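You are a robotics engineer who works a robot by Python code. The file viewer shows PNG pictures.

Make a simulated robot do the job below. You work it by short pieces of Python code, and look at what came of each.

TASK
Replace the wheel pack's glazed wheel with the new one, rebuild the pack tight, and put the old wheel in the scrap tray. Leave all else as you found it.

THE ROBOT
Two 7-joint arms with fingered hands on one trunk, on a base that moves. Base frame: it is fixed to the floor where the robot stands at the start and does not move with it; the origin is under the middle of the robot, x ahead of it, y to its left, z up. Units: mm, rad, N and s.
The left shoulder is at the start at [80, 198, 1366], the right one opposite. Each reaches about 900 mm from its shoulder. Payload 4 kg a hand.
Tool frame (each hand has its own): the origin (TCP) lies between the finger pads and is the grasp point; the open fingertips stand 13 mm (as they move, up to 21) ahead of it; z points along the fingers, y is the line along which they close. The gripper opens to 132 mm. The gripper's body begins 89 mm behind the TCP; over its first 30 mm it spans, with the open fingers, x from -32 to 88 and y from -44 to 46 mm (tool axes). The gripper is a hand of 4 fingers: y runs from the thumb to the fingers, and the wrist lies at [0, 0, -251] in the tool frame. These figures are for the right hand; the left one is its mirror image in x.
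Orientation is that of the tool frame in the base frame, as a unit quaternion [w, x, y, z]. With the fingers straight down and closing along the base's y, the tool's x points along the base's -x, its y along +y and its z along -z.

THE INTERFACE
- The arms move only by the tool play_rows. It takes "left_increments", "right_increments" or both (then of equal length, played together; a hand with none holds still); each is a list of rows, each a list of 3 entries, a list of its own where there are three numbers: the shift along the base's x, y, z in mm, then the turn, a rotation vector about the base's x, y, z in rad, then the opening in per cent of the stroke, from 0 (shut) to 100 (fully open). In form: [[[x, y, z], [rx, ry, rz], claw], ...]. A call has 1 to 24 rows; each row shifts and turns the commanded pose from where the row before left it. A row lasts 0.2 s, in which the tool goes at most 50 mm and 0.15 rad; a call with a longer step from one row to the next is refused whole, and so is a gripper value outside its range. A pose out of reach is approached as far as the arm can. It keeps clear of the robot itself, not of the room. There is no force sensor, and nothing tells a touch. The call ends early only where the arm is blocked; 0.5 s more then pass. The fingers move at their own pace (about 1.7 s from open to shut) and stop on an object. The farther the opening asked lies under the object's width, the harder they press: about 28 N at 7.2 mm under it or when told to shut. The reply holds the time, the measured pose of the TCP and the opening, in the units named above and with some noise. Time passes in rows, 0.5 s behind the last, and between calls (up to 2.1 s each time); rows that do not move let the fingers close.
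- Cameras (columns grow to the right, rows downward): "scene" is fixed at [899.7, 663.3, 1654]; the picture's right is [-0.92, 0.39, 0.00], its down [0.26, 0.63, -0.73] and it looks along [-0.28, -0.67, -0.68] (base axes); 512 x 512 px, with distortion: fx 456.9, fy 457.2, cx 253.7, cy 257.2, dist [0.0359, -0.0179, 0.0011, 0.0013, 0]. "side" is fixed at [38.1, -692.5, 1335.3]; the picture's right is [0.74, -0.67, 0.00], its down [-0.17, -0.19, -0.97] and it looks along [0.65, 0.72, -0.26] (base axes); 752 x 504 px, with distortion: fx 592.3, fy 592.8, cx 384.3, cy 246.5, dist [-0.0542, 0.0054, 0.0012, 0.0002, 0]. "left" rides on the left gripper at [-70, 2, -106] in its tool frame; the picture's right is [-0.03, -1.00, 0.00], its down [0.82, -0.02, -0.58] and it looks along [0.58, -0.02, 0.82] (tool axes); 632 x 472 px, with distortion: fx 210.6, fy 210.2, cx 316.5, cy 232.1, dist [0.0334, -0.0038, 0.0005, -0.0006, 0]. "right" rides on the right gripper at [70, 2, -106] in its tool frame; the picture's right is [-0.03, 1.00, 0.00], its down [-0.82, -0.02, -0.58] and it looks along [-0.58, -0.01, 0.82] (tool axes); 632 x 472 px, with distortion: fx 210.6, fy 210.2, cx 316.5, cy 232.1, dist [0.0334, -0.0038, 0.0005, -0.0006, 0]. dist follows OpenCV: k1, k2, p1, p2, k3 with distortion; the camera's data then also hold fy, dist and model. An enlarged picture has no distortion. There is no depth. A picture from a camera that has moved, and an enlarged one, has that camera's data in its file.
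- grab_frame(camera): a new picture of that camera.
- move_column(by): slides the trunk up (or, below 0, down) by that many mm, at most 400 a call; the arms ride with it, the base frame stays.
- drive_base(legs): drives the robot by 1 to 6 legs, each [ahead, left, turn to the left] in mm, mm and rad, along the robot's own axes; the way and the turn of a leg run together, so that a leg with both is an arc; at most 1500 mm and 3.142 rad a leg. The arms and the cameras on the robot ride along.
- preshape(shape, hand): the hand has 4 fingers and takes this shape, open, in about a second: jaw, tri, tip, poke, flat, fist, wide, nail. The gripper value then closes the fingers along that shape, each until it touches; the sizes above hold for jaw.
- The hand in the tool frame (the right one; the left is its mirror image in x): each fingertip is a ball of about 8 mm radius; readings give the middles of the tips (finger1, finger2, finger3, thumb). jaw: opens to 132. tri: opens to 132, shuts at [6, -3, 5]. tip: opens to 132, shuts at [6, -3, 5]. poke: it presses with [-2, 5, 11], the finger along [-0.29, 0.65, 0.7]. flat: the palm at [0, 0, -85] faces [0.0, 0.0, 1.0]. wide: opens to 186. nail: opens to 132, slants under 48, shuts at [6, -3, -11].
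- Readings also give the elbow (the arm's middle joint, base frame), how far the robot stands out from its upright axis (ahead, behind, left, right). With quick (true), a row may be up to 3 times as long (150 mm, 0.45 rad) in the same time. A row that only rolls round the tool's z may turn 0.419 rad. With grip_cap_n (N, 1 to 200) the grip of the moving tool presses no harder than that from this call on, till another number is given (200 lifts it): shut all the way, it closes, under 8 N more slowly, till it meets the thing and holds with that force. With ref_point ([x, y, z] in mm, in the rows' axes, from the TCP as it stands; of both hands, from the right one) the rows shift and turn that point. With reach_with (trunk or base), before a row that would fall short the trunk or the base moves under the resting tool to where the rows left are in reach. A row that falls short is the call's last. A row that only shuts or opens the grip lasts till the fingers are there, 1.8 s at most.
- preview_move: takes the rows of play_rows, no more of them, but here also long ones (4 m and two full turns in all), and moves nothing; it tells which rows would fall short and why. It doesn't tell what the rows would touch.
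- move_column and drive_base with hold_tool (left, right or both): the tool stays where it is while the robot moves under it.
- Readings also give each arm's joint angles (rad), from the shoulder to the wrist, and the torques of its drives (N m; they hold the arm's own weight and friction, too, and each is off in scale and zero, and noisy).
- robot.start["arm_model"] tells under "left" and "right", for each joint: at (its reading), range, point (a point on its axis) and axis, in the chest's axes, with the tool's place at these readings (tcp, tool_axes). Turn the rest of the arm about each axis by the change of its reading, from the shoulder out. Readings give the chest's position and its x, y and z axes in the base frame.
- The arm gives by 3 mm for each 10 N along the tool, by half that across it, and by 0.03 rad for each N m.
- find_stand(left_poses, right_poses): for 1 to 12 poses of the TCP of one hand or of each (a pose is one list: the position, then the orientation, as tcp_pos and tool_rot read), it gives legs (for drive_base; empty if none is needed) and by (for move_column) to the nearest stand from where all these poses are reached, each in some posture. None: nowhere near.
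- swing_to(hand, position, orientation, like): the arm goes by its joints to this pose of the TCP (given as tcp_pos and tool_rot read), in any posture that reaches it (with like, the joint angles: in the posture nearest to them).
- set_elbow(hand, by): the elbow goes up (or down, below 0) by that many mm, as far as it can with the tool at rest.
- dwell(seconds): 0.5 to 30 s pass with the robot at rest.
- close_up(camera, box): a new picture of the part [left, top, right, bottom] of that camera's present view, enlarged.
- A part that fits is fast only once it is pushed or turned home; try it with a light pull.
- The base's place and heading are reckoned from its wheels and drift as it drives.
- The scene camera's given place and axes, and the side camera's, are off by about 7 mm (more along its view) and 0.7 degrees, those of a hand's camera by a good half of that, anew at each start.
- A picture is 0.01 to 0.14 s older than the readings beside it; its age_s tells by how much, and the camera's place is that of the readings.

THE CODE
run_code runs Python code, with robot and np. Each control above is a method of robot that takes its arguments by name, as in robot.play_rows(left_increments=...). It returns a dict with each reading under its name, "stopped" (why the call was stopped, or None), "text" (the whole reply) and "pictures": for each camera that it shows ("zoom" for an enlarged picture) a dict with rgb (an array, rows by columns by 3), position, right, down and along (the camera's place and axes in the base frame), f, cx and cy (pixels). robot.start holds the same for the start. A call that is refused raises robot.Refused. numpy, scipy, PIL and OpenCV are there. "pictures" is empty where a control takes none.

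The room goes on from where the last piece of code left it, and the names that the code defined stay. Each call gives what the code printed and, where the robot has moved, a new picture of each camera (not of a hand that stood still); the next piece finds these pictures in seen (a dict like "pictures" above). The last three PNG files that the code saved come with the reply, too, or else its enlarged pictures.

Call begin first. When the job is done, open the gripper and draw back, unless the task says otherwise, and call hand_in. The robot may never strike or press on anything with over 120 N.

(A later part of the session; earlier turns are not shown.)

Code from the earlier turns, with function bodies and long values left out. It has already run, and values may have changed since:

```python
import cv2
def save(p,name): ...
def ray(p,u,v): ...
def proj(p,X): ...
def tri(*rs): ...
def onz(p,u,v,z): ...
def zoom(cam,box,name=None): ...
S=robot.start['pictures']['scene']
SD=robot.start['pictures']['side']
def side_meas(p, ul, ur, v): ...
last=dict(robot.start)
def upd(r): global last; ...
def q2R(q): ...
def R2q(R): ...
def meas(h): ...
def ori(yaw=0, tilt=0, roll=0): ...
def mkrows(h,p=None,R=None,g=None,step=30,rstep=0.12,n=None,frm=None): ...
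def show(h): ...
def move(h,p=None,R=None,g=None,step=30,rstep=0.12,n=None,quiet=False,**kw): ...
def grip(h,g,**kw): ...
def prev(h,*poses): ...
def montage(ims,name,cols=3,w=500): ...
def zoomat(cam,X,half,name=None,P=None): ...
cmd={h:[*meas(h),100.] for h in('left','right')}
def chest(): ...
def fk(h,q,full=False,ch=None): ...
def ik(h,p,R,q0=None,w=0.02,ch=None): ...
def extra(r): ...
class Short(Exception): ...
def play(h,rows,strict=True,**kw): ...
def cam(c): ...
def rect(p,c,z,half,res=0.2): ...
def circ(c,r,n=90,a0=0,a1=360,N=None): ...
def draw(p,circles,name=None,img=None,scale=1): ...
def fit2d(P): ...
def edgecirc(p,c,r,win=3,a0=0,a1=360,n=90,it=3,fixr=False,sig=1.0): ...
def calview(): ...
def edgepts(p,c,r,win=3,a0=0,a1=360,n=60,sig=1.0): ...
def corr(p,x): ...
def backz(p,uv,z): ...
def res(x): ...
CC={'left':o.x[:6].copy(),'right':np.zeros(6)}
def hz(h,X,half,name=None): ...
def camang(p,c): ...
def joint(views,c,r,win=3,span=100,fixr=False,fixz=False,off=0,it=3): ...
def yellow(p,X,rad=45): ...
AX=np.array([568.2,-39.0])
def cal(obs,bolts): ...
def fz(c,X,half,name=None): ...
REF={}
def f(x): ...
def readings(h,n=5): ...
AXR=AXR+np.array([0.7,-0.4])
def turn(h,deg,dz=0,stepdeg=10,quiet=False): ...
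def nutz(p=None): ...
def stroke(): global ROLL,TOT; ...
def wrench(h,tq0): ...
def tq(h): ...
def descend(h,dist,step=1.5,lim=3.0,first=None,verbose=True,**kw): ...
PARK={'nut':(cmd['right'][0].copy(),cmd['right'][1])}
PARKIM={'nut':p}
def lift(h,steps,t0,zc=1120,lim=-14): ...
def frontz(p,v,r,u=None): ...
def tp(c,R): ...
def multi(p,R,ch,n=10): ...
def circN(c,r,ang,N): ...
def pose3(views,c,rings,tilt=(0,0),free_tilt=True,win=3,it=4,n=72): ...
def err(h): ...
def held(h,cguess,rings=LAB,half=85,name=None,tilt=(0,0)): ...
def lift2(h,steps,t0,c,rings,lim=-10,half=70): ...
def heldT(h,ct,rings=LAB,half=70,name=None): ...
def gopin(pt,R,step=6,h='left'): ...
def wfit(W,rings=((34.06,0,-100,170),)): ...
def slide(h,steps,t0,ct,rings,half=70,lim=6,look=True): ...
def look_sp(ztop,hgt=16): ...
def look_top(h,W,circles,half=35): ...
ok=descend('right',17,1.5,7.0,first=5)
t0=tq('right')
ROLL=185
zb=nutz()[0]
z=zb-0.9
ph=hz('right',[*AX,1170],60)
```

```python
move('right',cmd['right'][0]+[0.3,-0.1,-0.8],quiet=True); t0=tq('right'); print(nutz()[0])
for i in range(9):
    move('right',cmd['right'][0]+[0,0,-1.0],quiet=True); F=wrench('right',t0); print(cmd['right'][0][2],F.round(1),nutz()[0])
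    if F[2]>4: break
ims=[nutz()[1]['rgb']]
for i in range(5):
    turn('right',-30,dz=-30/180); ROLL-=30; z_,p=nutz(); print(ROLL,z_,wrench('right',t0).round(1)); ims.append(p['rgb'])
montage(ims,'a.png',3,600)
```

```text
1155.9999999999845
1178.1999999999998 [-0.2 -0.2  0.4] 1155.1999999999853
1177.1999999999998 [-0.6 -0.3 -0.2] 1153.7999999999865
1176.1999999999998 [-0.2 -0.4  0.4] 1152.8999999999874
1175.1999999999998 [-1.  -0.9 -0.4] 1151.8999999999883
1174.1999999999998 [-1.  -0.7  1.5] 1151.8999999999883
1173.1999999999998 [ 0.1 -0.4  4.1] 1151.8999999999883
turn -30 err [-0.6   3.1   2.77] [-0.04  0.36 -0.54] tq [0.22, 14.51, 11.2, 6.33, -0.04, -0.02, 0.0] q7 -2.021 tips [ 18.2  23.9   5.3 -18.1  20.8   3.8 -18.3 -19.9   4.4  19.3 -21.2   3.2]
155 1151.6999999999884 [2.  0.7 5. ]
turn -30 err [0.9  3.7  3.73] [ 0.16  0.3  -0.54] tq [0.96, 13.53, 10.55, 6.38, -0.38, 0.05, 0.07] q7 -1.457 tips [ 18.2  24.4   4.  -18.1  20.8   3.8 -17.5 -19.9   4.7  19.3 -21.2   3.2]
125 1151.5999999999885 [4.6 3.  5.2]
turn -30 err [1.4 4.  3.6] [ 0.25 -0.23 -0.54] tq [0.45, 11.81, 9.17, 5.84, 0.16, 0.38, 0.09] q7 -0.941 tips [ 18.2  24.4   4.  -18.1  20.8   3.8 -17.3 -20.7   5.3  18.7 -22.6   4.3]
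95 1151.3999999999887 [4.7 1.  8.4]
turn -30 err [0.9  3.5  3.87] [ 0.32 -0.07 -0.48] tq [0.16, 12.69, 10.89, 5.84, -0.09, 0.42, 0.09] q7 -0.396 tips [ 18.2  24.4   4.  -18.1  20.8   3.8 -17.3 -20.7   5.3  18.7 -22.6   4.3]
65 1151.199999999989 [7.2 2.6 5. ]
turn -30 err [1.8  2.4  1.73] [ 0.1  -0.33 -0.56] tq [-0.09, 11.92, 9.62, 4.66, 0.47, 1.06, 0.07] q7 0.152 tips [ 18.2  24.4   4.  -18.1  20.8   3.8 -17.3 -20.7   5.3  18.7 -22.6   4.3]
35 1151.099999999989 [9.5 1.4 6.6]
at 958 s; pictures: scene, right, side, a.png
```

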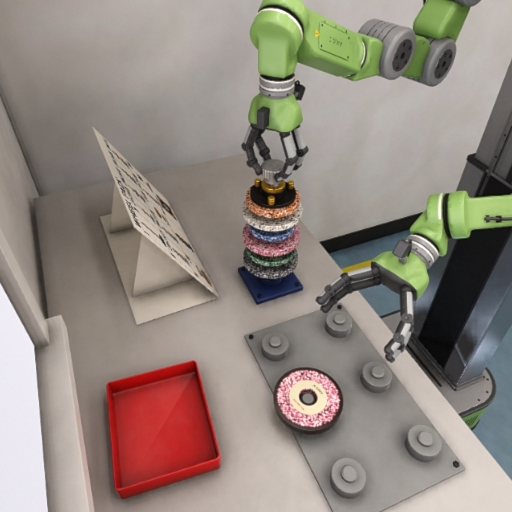

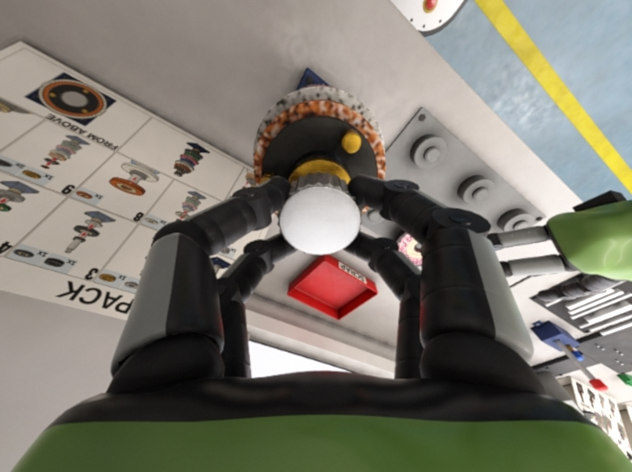

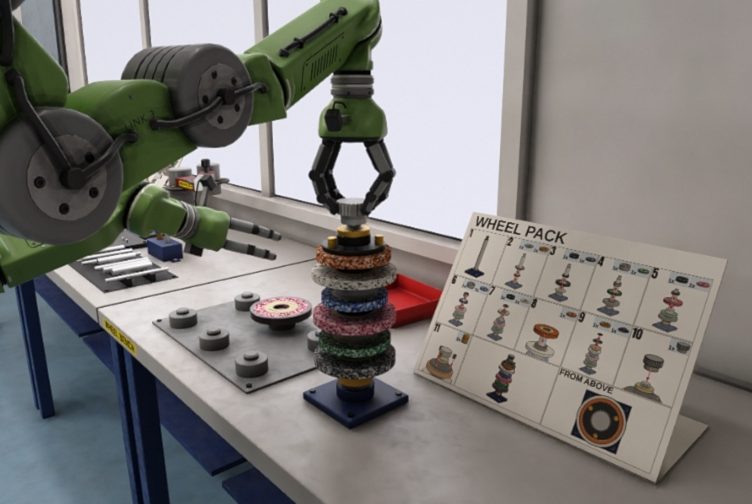

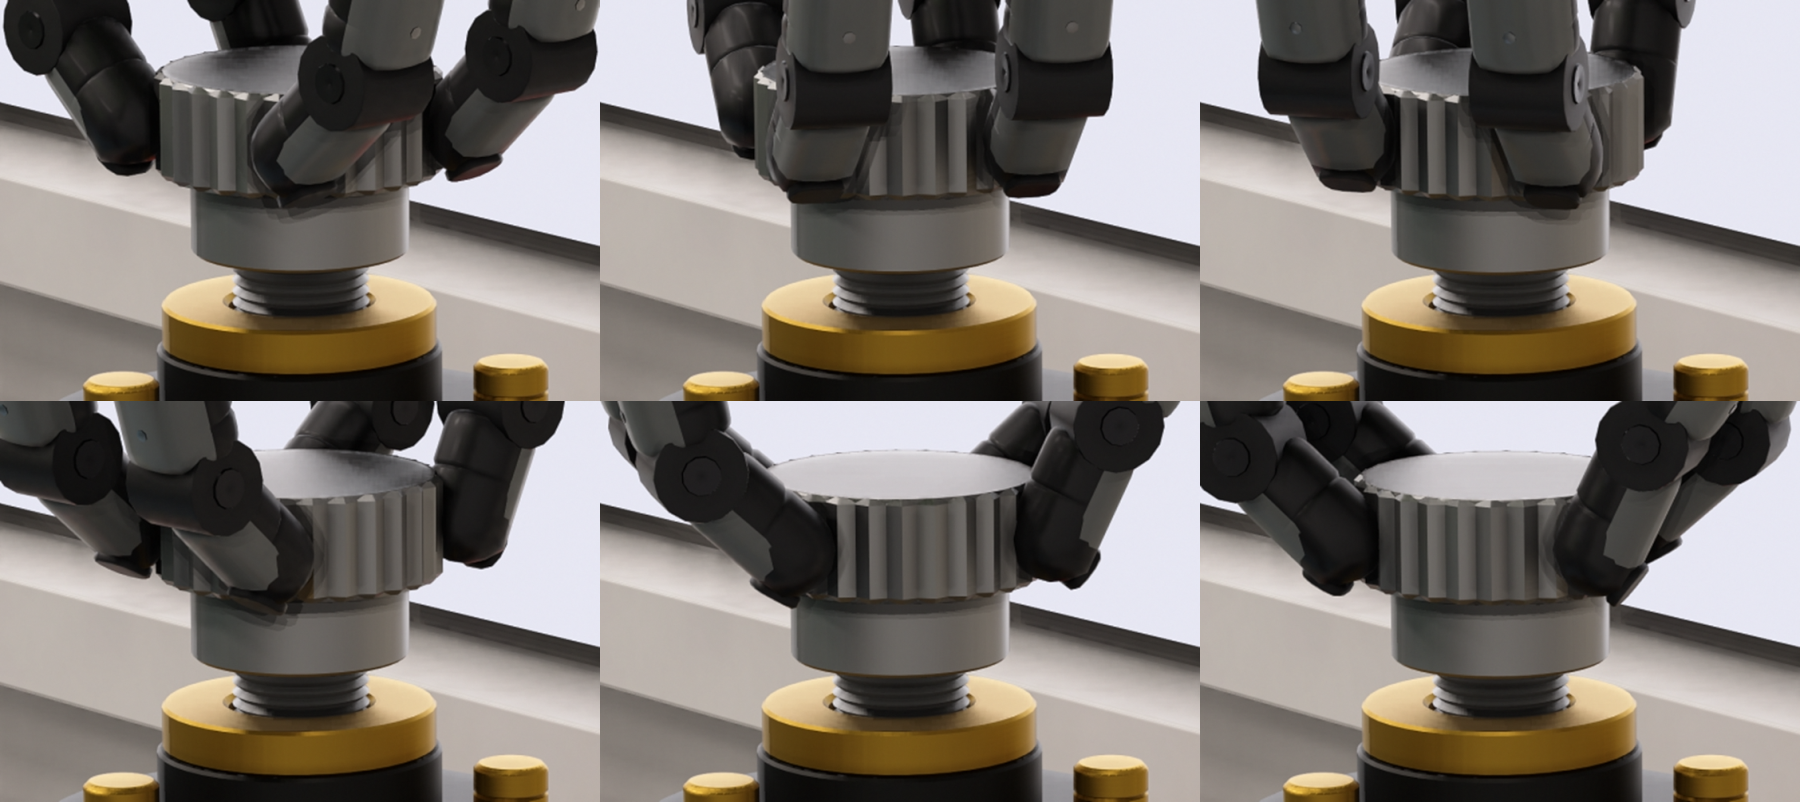

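```python
AXN=np.array([567.8,-41.2])
move('right',[*AXN,cmd['right'][0][2]+1.0],quiet=True)
turn('right',-160,dz=-160/180); ROLL-=160; TIN=310; print(ROLL,nutz()[0],wrench('right',t0).round(1))
def regrip():
    global ROLL
    grip('right',42)
    turn('right',185-ROLL,stepdeg=22,quiet=True); ROLL=185
    move('right',[*AXN,1168.5+(1440-TIN)/180],quiet=True)
    grip('right',0,grip_cap_n=200)
for k in range(3):
    regrip()
    for j in range(2):
        turn('right',-155,dz=-155/180,stepdeg=15); ROLL-=155; TIN+=155; z_,p=nutz(); print('TIN',TIN,z_,wrench('right',t0).round(1))
save(p,'a.png')
```

```text
turn -160 err [-0.8   0.7   2.02] [-0.31  0.35 -0.64] tq [-0.65, 15.82, 11.27, 7.32, 0.82, 0.33, 0.03] q7 2.782 tips [ 18.2  24.4   4.  -18.1  20.8   3.8 -17.3 -20.7   5.3  19.2 -21.9   4.1]
-125 1150.1999999999898 [-2.7 -4.2  5.5]
right w 55.6 tips [[17.8, 36.8, 4.7], [-18.2, 35.7, 5.0], [-17.9, -36.7, 4.9], [19.3, -36.1, 4.9]]
right w 30.7 tips [[18.8, 24.4, 5.4], [-18.9, 22.2, 5.0], [-18.0, -21.1, 4.9], [18.5, -21.3, 4.2]]
turn -155 err [ 0.5   1.7  -1.02] [ 0.06 -0.22 -0.68] tq [-0.88, 17.37, 14.71, 9.18, 0.6, 0.82, 0.06] q7 0.236 tips [ 18.8  24.4   5.4 -18.9  22.2   5.  -18.  -21.1   4.9  18.5 -21.3   4.2]
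TIN 465 1149.2999999999906 [ 5.8 -0.8 -3.4]
turn -155 err [-1.1   0.8  -1.16] [-0.41  0.3  -0.49] tq [-0.35, 20.48, 15.06, 10.0, 0.33, 0.07, 0.08] q7 2.777 tips [ 18.8  24.4   5.4 -18.2  22.1   4.9 -18.  -21.1   4.9  18.5 -21.3   4.2]
TIN 620 1148.4999999999914 [-3.3 -2.8 -3.3]
right w 56.0 tips [[17.7, 36.0, 4.7], [-17.7, 35.5, 5.5], [-18.4, -35.6, 4.6], [18.5, -35.2, 5.8]]
right w 32.1 tips [[18.3, 23.2, 4.5], [-18.4, 23.1, 4.3], [-18.0, -21.6, 4.2], [19.3, -21.1, 3.9]]
turn -155 err [-0.6   0.7  -1.29] [-0.03  0.11 -0.34] tq [-0.84, 18.67, 14.81, 9.15, 0.79, 0.56, 0.03] q7 0.195 tips [ 18.3  23.2   4.5 -17.7  22.7   4.7 -18.  -21.6   4.2  19.4 -22.8   4.2]
TIN 775 1147.5999999999922 [ 1.9 -2.6 -2.9]
turn -155 err [-0.6   2.   -1.13] [-0.    0.26 -0.49] tq [-1.08, 19.29, 14.27, 9.38, 0.7, 0.22, 0.05] q7 2.782 tips [ 18.3  23.2   4.5 -17.7  22.7   4.7 -18.  -21.6   4.2  19.4 -22.8   4.2]
TIN 930 1146.799999999993 [-4.1 -4.6 -0.6]
right w 55.4 tips [[18.6, 34.3, 5.6], [-17.0, 36.2, 4.8], [-18.5, -36.4, 5.4], [19.0, -35.0, 5.6]]
right w 31.4 tips [[18.2, 24.8, 4.5], [-18.9, 24.2, 5.1], [-17.1, -22.2, 4.0], [19.1, -21.4, 5.0]]
turn -155 err [-0.3   1.2  -1.77] [ 0.14 -0.08 -0.2 ] tq [-0.42, 18.96, 15.1, 9.16, 0.35, 0.46, -0.01] q7 0.232 tips [ 17.2  23.    3.5 -18.2  21.8   3.5 -18.5 -20.6   3.6  19.5 -20.1   4.3]
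TIN 1085 1145.8999999999937 [ 3.3 -0.6 -4.3]
turn -155 err [-0.6   0.4  -2.91] [-0.11  0.2  -0.49] tq [-0.68, 19.19, 14.6, 9.68, 0.4, 0.15, 0.0] q7 2.791 tips [ 17.2  23.    3.5 -18.2  21.8   3.5 -17.9 -22.    3.9  19.5 -20.1   4.3]
TIN 1240 1144.9999999999945 [-1.7 -2.6 -2.1]
at 1002 s; pictures: scene, right, side, a.png
```

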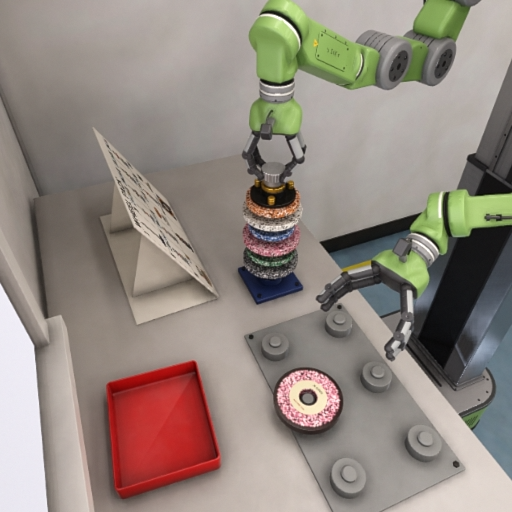

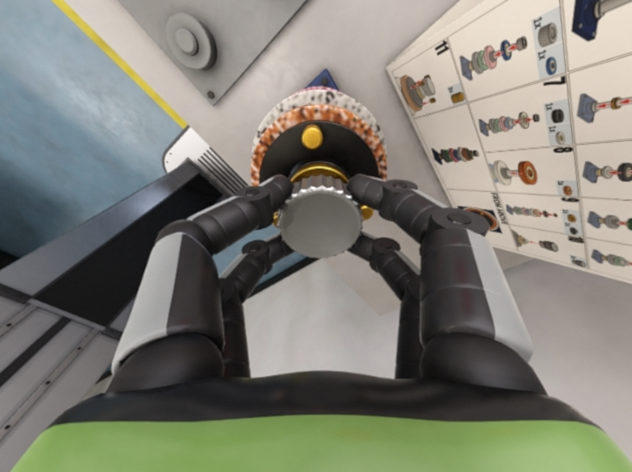

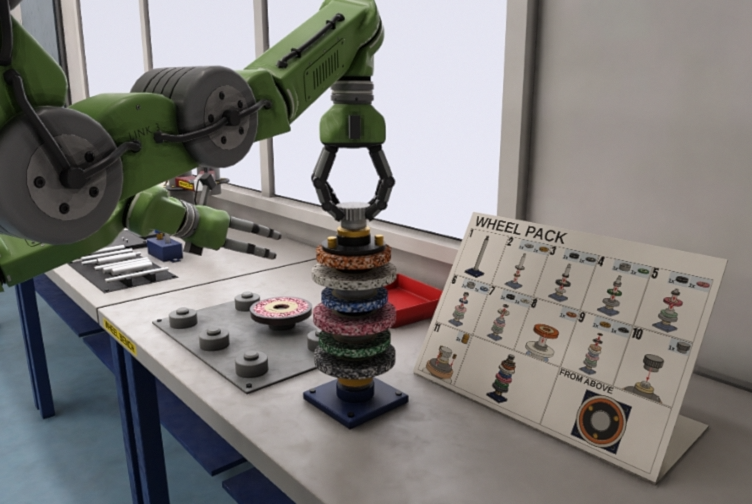

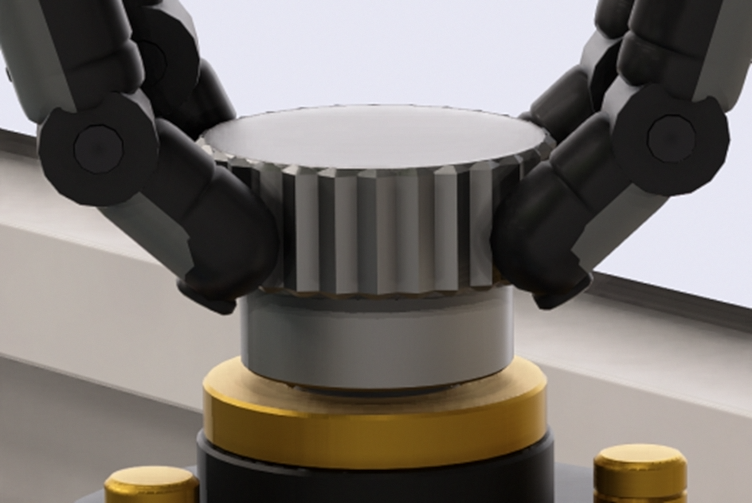

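```python
print(TIN, ROLL, AXN)
print(cmd['right'][0], cmd['right'][2], meas('right')[0])
print(last['text'])
```

```text
1240 -125 [567.8 -41.2]
[ 567.8   -41.2  1169.61] 0.0 [ 567.2  -40.8 1166.7]
time_s: 1002.3
left_tcp_pos: [561.5, 280.3, 1061.4]
left_tool_rot: [0.53, -0.146, 0.831, 0.091]
left_grip_width: 117.8
left_shape: wide
left_fingertips: [[-17.7, 67.6, 5.2], [18.0, 66.7, 5.6], [17.2, -67.7, 4.8], [-17.6, -67.7, 4.8]]
left_joint angles: [0.021, -0.592, 0.695, 1.707, 2.473, 0.867, -1.319]
left_joint torques: [-0.23, 3.76, 9.37, 6.94, -0.3, -0.9, 0.0]
left_elbow: [39.5, 196.3, 1129.5]
right_tcp_pos: [567.2, -40.8, 1166.7]
right_tool_rot: [0.0, 0.889, 0.458, -0.002]
right_grip_width: 30.9
right_shape: jaw
right_fingertips: [[17.2, 23.0, 3.5], [-18.2, 21.8, 3.5], [-17.9, -22.0, 3.9], [19.5, -20.1, 4.3]]
right_joint angles: [-0.316, 0.339, 1.229, 0.487, 1.855, 2.847, 2.791]
right_joint torques: [-0.68, 19.19, 14.6, 9.68, 0.4, 0.15, 0.0]
right_elbow: [295.4, -128.8, 1310.9]
right joints allow a turn about the tool's z of: [0.175, -6.109]
trunk travel left (down, up): [-842.0, -2.0]
robot x, y, heading: [3.3, 1.6, -0.003]
stands out: [634.0, 275.0, 359.0, 283.0]
chest position: [2.2, -1.1, 1433.3]
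chest axes: [[1.0, 0.0, -0.0018], [0.0, 1.0, 0.0001], [0.0018, -0.0001, 1.0]]
at 1002 s; pictures: none, as the robot has not moved
```

```python
regrip()
for k in range(4):
    turn('right',-40,dz=-40/180); ROLL-=40; TIN+=40
    print(TIN, last['right_joint torques'][6])
z,p=nutz(); print(z)
from PIL import Image
Image.fromarray(p['rgb']).save('nut.png')
```

```text
right w 56.2 tips [[17.9, 35.7, 5.1], [-17.8, 35.4, 4.2], [-17.4, -35.9, 4.8], [19.1, -34.8, 4.3]]
right w 32.4 tips [[18.3, 24.0, 3.7], [-17.3, 23.0, 4.0], [-17.7, -22.4, 3.3], [19.5, -22.1, 3.7]]
turn -40 err [ 0.3   2.4  -3.59] [-0.11  0.03 -0.17] tq [-0.26, 17.54, 13.93, 8.19, 0.28, 0.23, 0.0] q7 -1.778 tips [ 17.8  23.5   5.3 -17.3  23.    4.  -17.7 -22.4   3.3  19.5 -22.1   3.7]
1280 0.0
turn -40 err [ 0.2   2.7  -2.57] [ 0.3   0.2  -0.21] tq [-0.72, 17.73, 13.5, 8.45, 0.66, 0.51, 0.02] q7 -1.11 tips [ 17.1  23.    3.9 -17.3  23.    4.  -17.6 -21.2   3.3  19.5 -22.1   3.7]
1320 0.02
turn -40 err [ 0.5   2.4  -2.54] [ 0.13  0.22 -0.32] tq [-1.3, 17.12, 14.06, 8.96, 0.87, 0.45, 0.08] q7 -0.4 tips [ 17.1  23.    3.9 -18.2  22.4   4.8 -17.6 -21.2   3.3  19.5 -22.1   3.7]
1360 0.08
turn -40 err [ 1.2   0.4  -2.92] [ 0.09  0.14 -0.4 ] tq [-0.88, 17.81, 14.04, 8.23, 0.73, 0.7, 0.01] q7 0.305 tips [ 17.1  23.    3.9 -18.2  22.4   4.8 -18.7 -22.1   3.9  19.5 -22.1   3.7]
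1400 0.01
1144.0999999999954
at 1016 s; pictures: scene, right, side, nut.png
```

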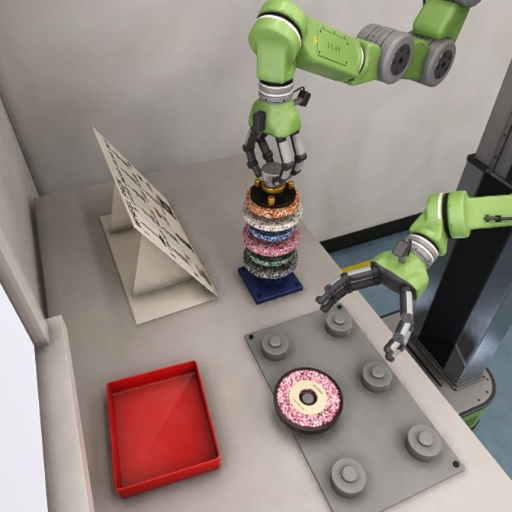

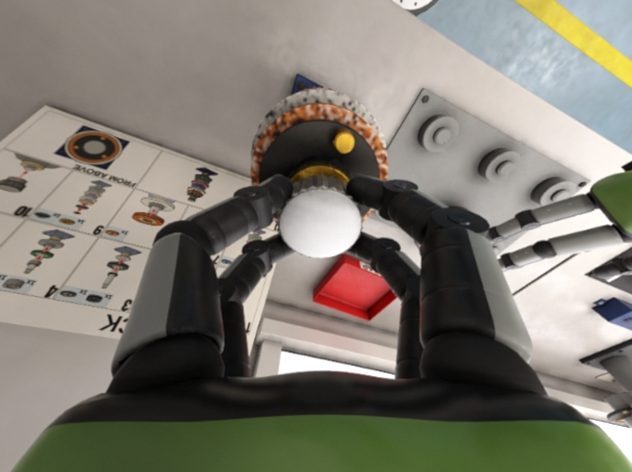

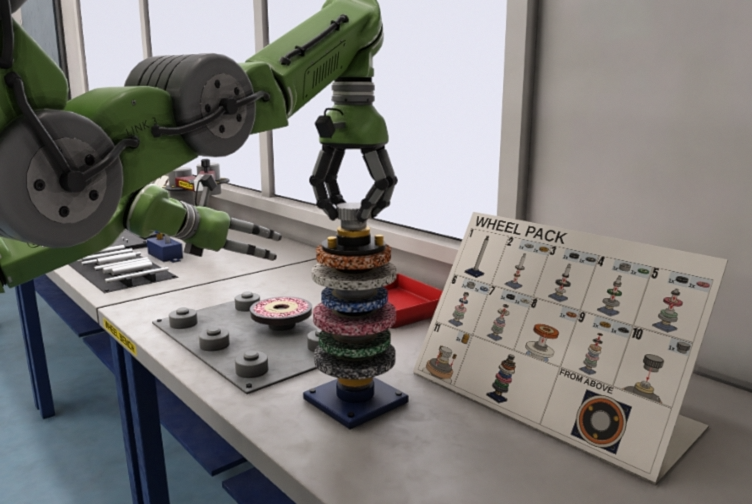

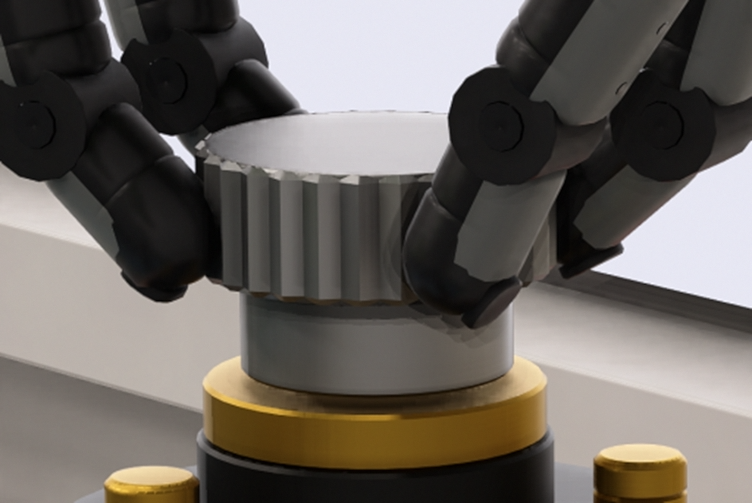

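```python
for k in range(14):
    turn('right',-6,dz=-6/180,quiet=True); ROLL-=6; TIN+=6
    t7=last['right_joint torques'][6]
    p,R=meas('right')
    print(TIN, t7, np.degrees((R*cmd['right'][1].inv()).as_rotvec()).round(2), np.array(last['right_fingertips']).ravel())
    if t7>0.35: break
z,p=nutz(); print(z)
Image.fromarray(p['rgb']).save('nut.png')
```

```text
1406 0.02 [ 0.02 -0.11 -0.58] [ 17.1  23.    3.9 -18.2  22.4   4.8 -18.7 -22.1   3.9  19.8 -22.5   3.2]
1412 0.04 [-0.01  0.11 -0.26] [ 17.1  23.    3.9 -18.2  22.4   4.8 -18.7 -22.1   3.9  19.8 -22.5   3.2]
1418 0.09 [-0.01  0.11 -0.12] [ 17.1  23.    3.9 -18.2  22.4   4.8 -18.7 -22.1   3.9  19.8 -22.5   3.2]
1424 0.2 [ 0.    0.   -0.31] [ 17.1  23.    3.9 -18.2  22.4   4.8 -18.7 -22.1   3.9  19.8 -22.5   3.2]
1430 0.27 [-0.22  0.24 -0.04] [ 17.1  23.    3.9 -18.2  22.4   4.8 -18.7 -22.1   3.9  19.2 -22.1   3.9]
1436 0.4 [-0.24 -0.09  0.45] [ 17.1  23.    3.9 -18.2  22.4   4.8 -18.7 -22.1   3.9  19.2 -22.1   3.9]
1143.9999999999955
at 1020 s; pictures: scene, right, side, nut.png
```

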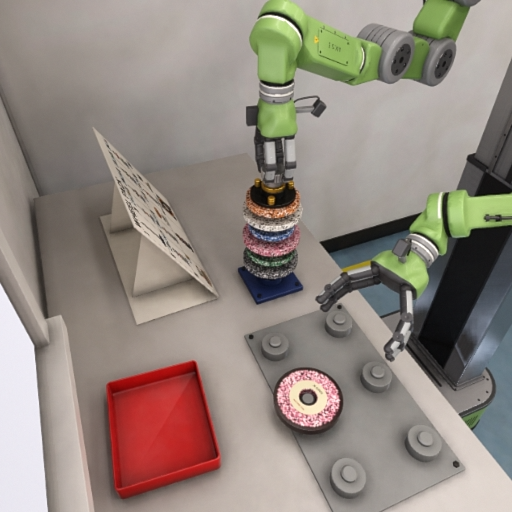

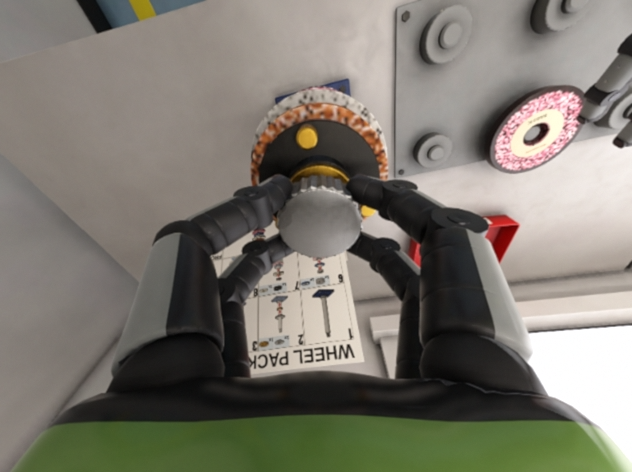

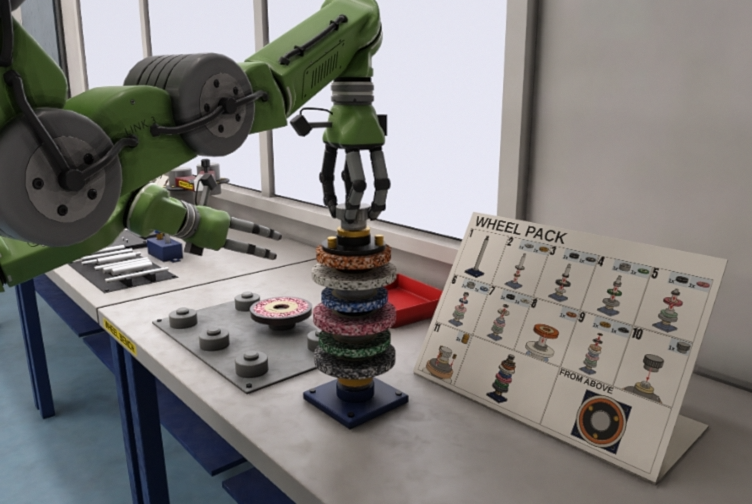

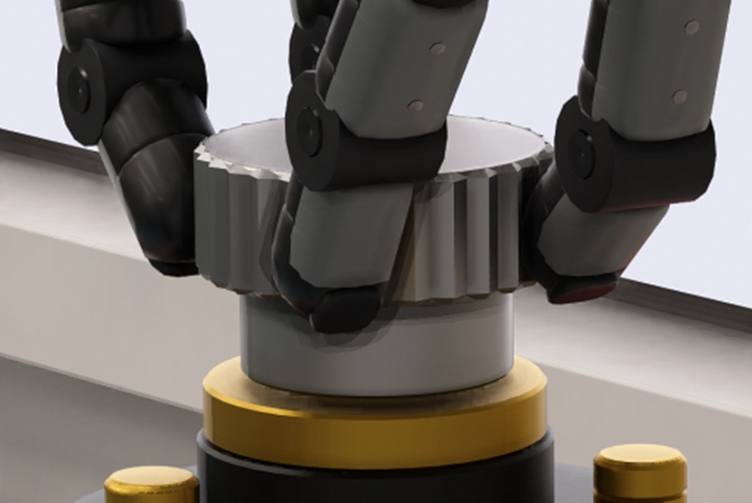

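```python
Image.fromarray(grab_ := robot.grab_frame(camera='right')['pictures']['right']['rgb']).save('r0.png')
for k in range(8):
    turn('right',-3,dz=0,quiet=True); ROLL-=3; TIN+=3
    t7=last['right_joint torques'][6]
    p,R=meas('right')
    print(TIN, t7, np.degrees((R*cmd['right'][1].inv()).as_rotvec()).round(2), np.array(last['right_fingertips']).ravel())
    if t7>0.75: break
z,p=nutz(); print(z)
Image.fromarray(p['rgb']).save('nut.png')
```

```text
1439 0.4 [0.01 0.11 0.56] [ 17.1  23.    3.9 -18.2  22.4   4.8 -18.7 -22.1   3.9  19.2 -22.1   3.9]
1442 0.43 [-0.21  0.15  0.45] [ 17.1  23.    3.9 -18.2  22.4   4.8 -18.7 -22.1   3.9  19.2 -22.1   3.9]
1445 0.41 [-0.4  -0.28  0.42] [ 17.1  23.    3.9 -18.2  22.4   4.8 -18.7 -22.1   3.9  19.2 -22.1   3.9]
1448 1.05 [-0.31  0.18  1.1 ] [ 18.   21.7   4.4 -18.2  22.4   4.8 -18.  -20.9   3.4  17.5 -22.3   4.6]
1143.8999999999955
at 1023 s; pictures: scene, right, side, r0.png, nut.png
```

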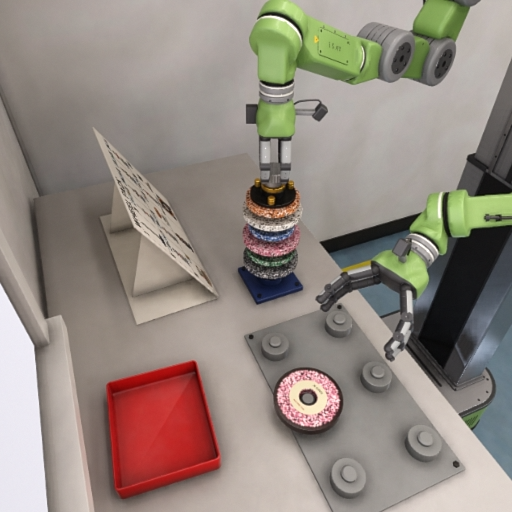

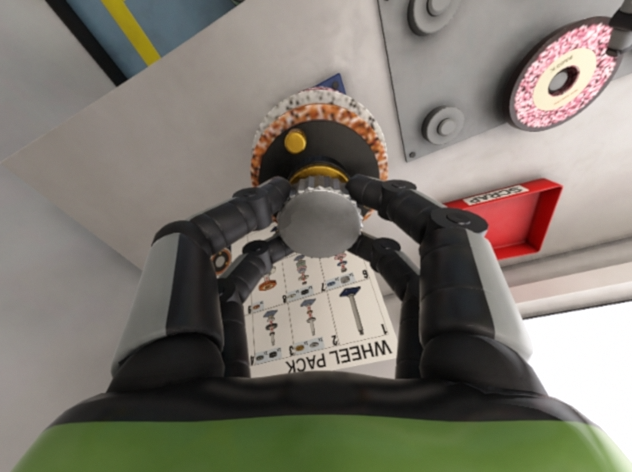

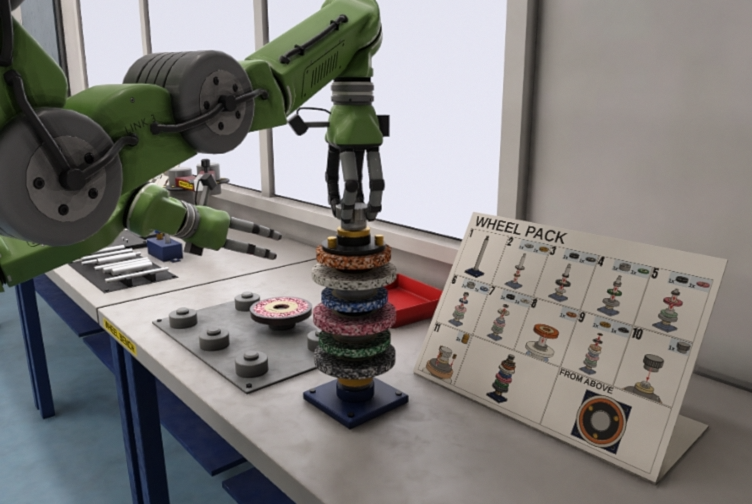

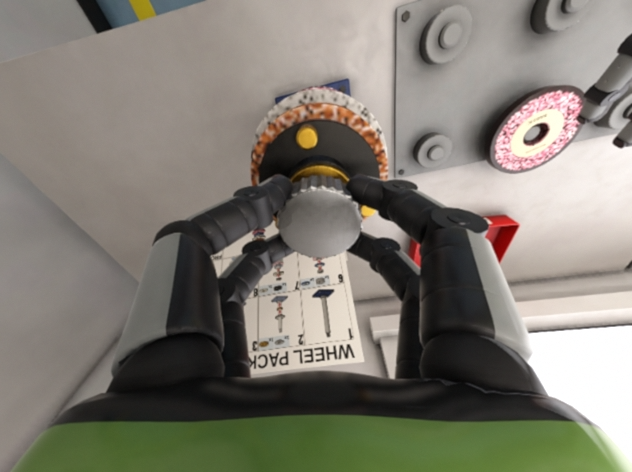

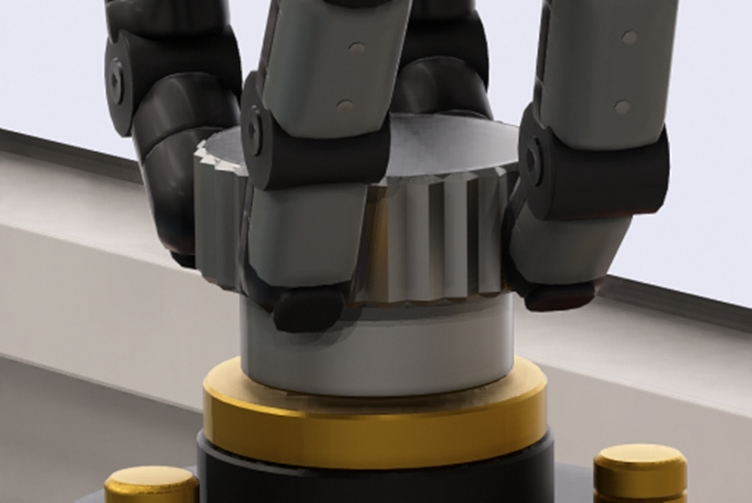

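```python
grip('right',48)
move('right',[*AXN,1220],step=12)
z,p=nutz(); print(z)
print(REF.keys())
print({k:(type(v), (v['rgb'].shape if isinstance(v,dict) and 'rgb' in v else None)) for k,v in REF.items()})
Image.fromarray(p['rgb']).save('nut.png')
print(ROLL)
```

```text
right w 63.3 tips [[18.3, 38.9, 4.9], [-18.0, 39.1, 5.3], [-18.2, -39.4, 4.7], [19.2, -39.6, 4.4]]
right pos [ 567.6  -38.7 1218.2] err [-0.2  2.5 -1.8] roterr(deg) [-0.22  0.05 -0.43] w 63.3 q [-0.318, 0.456, 1.438, 0.15, 1.901, 2.796, 1.059]
1143.8999999999955
dict_keys(['side_top', 'side_mid', 'side_all', 'scene_top', 'scene_all', 'nutoff', 'shaft1', 'orange_up', 'orange_up_h', 'orange_up_sc'])
{'side_top': (<class 'dict'>, (503, 752, 3)), 'side_mid': (<class 'dict'>, (503, 752, 3)), 'side_all': (<class 'dict'>, (503, 752, 3)), 'scene_top': (<class 'dict'>, (512, 512, 3)), 'scene_all': (<class 'dict'>, (512, 512, 3)), 'nutoff': (<class 'dict'>, (503, 752, 3)), 'shaft1': (<class 'dict'>, (503, 752, 3)), 'orange_up': (<class 'dict'>, (503, 752, 3)), 'orange_up_h': (<class 'dict'>, (472, 632, 3)), 'orange_up_sc': (<class 'dict'>, (512, 512, 3))}
-23
at 1027 s; pictures: scene, right, side, nut.png
```

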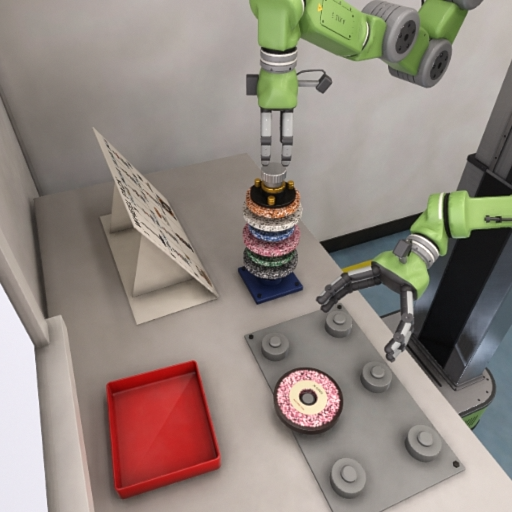

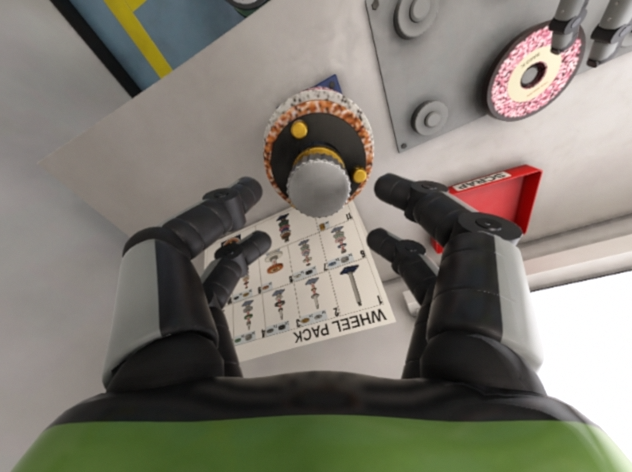

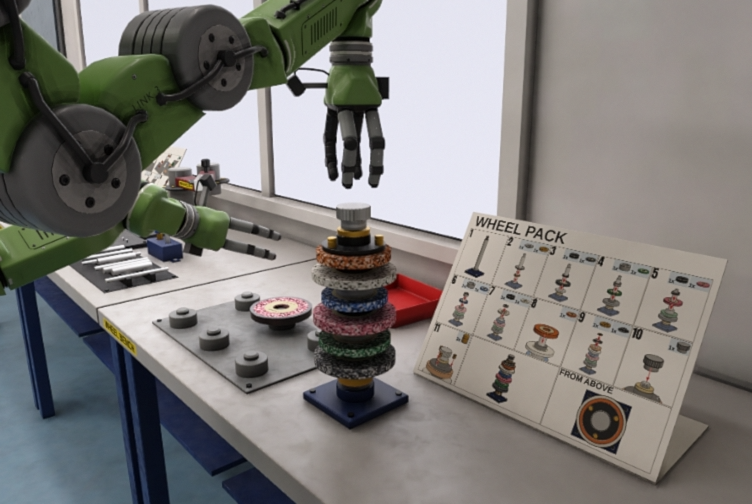

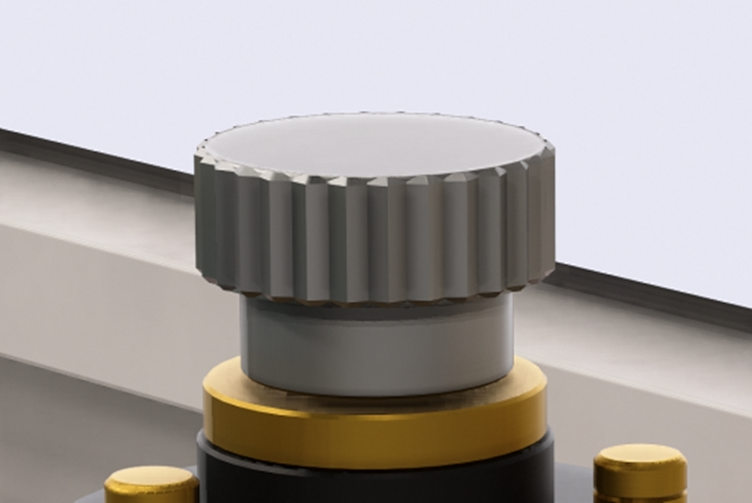

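```python
def same_view(ref,c):
    # box in the fixed camera that gives the view of ref
    P=corr({'side':SD,'scene':S}[c],CC[c]) if False else {'side':SD,'scene':S}[c]
    H,W=ref['rgb'].shape[:2]
    return ref
for k in ['side_top','side_mid','side_all']:
    r_=REF[k]; print(k,{kk:(np.round(v,3) if kk!='rgb' and not isinstance(v,str) else None) for kk,v in r_.items() if kk!='rgb'})
print({kk:v for kk,v in SD.items() if kk!='rgb'})
```

```text
side_top {'position': array([  39.24, -693.2 , 1337.8 ]), 'right': array([ 0.74, -0.67,  0.  ]), 'down': array([-0.17, -0.19, -0.97]), 'along': array([ 0.65,  0.72, -0.26]), 'f': np.float64(3630.0), 'cx': np.float64(563.5), 'cy': np.float64(316.0), 'age_s': np.float64(0.033)}
side_mid {'position': array([  39.24, -693.2 , 1337.8 ]), 'right': array([ 0.74, -0.67,  0.  ]), 'down': array([-0.17, -0.19, -0.97]), 'along': array([ 0.65,  0.72, -0.26]), 'f': np.float64(3735.7), 'cx': np.float64(564.9), 'cy': np.float64(-90.2), 'age_s': np.float64(0.033)}
side_all {'position': array([  39.24, -693.2 , 1337.8 ]), 'right': array([ 0.74, -0.67,  0.  ]), 'down': array([-0.17, -0.19, -0.97]), 'along': array([ 0.65,  0.72, -0.26]), 'f': np.float64(1352.3), 'cx': np.float64(445.1), 'cy': np.float64(112.6), 'age_s': np.float64(0.033)}
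{'position': array([  38.1, -692.5, 1335.3]), 'right': array([ 0.74, -0.67,  0.  ]), 'down': array([-0.17, -0.19, -0.97]), 'along': array([ 0.65,  0.72, -0.26]), 'f': 592.3, 'cx': 384.3, 'cy': 246.5, 'fy': 592.8, 'dist': array([-0.05,  0.01,  0.  ,  0.  ,  0.  ]), 'model': 'radial', 'age_s': 0.041}
at 1027 s; pictures: none, as the robot has not moved
```

```python
def again(k):
    r_=REF[k]; s=float(r_['f'])/SD['f']; H,W=r_['rgb'].shape[:2]
    l=SD['cx']-float(r_['cx'])/s; t=SD['cy']-float(r_['cy'])/s
    z=zoom('side',[l,t,l+W/s,t+H/s],None)
    # warp to the reference's intrinsics
    a=float(r_['f'])/float(z['f'])
    M=np.array([[a,0,float(r_['cx'])-a*float(z['cx'])],[0,a,float(r_['cy'])-a*float(z['cy'])]])
    return cv2.warpAffine(z['rgb'],M,(W,H))
ims=[]
for k in ['side_top','side_mid','side_all']:
    ims+= [REF[k]['rgb'],again(k)]
montage(ims,'cmp.png',2,700)
b=zoom('side',[405,200,735,490],None); Image.fromarray(b['rgb']).resize((int(b['rgb'].shape[1]*1.6),int(b['rgb'].shape[0]*1.6)),Image.LANCZOS).save('board.png')
```

```text
at 1027 s; pictures: cmp.png, board.png
```

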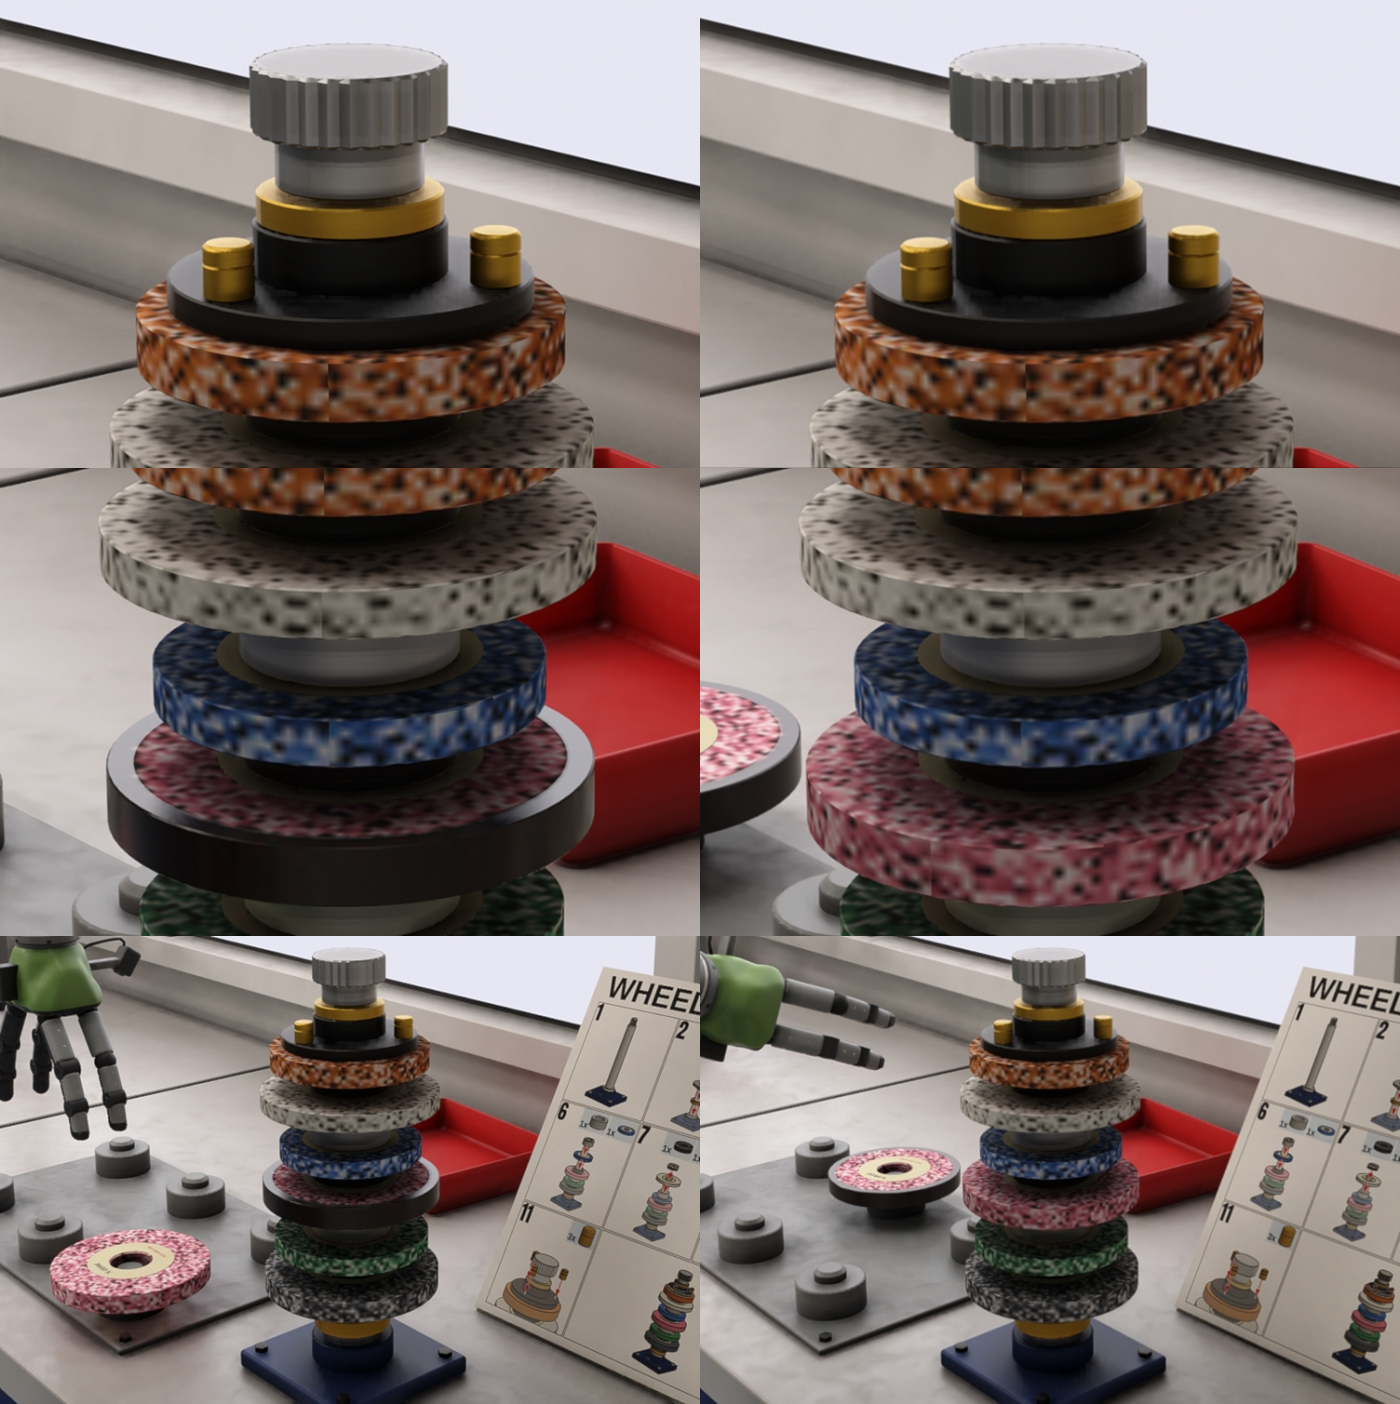

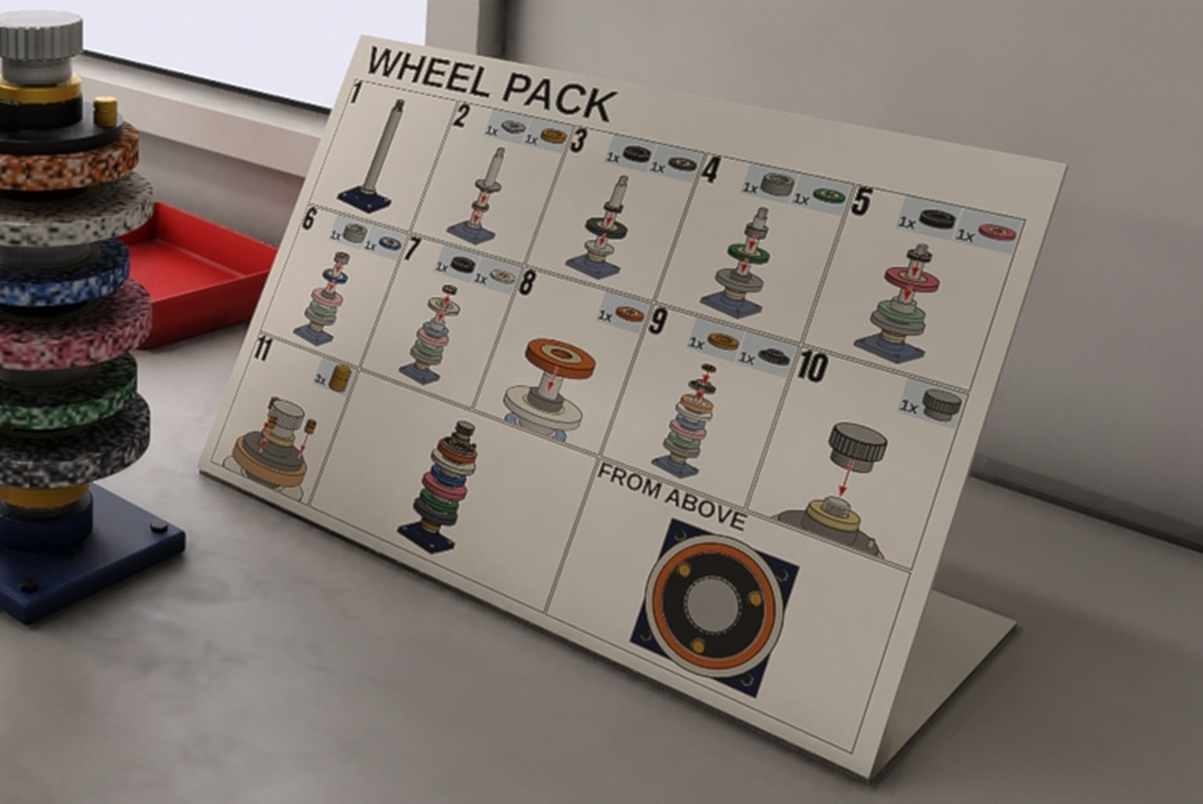

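```python
print(robot.start['right_tcp_pos'],robot.start['right_tool_rot'],robot.start['left_tcp_pos'],robot.start['left_tool_rot'],robot.start['chest position'] if 'chest position' in robot.start else [k for k in robot.start])
print(prev('right',([570,-200,1220],ori(0,0,0)),([570,-300,1200],ori(0,0,0)),([490,-330,1120],ori(0,0,0))))
t1=fz('scene',[900,228,885],150,'t1.png'); t2=fz('side',[880,228,885],90,'t2.png')
```

```text
[346.8, -172.6, 986.5] [-0.001, -0.001, 1.0, 0.0] [370.8, 113.0, 986.6] [0.0, 0.0, 1.0, 0.0] [1.1, -0.4, 1366.8]
every row is in reach
right fingertips at the last pose, as now bent (base frame): [[472.0, -288.0, 1113.0], [508.0, -289.0, 1113.0], [507.0, -368.0, 1113.0], [470.0, -367.0, 1113.0]]
at 1027 s; pictures: scene, side, t1.png, t2.png
```

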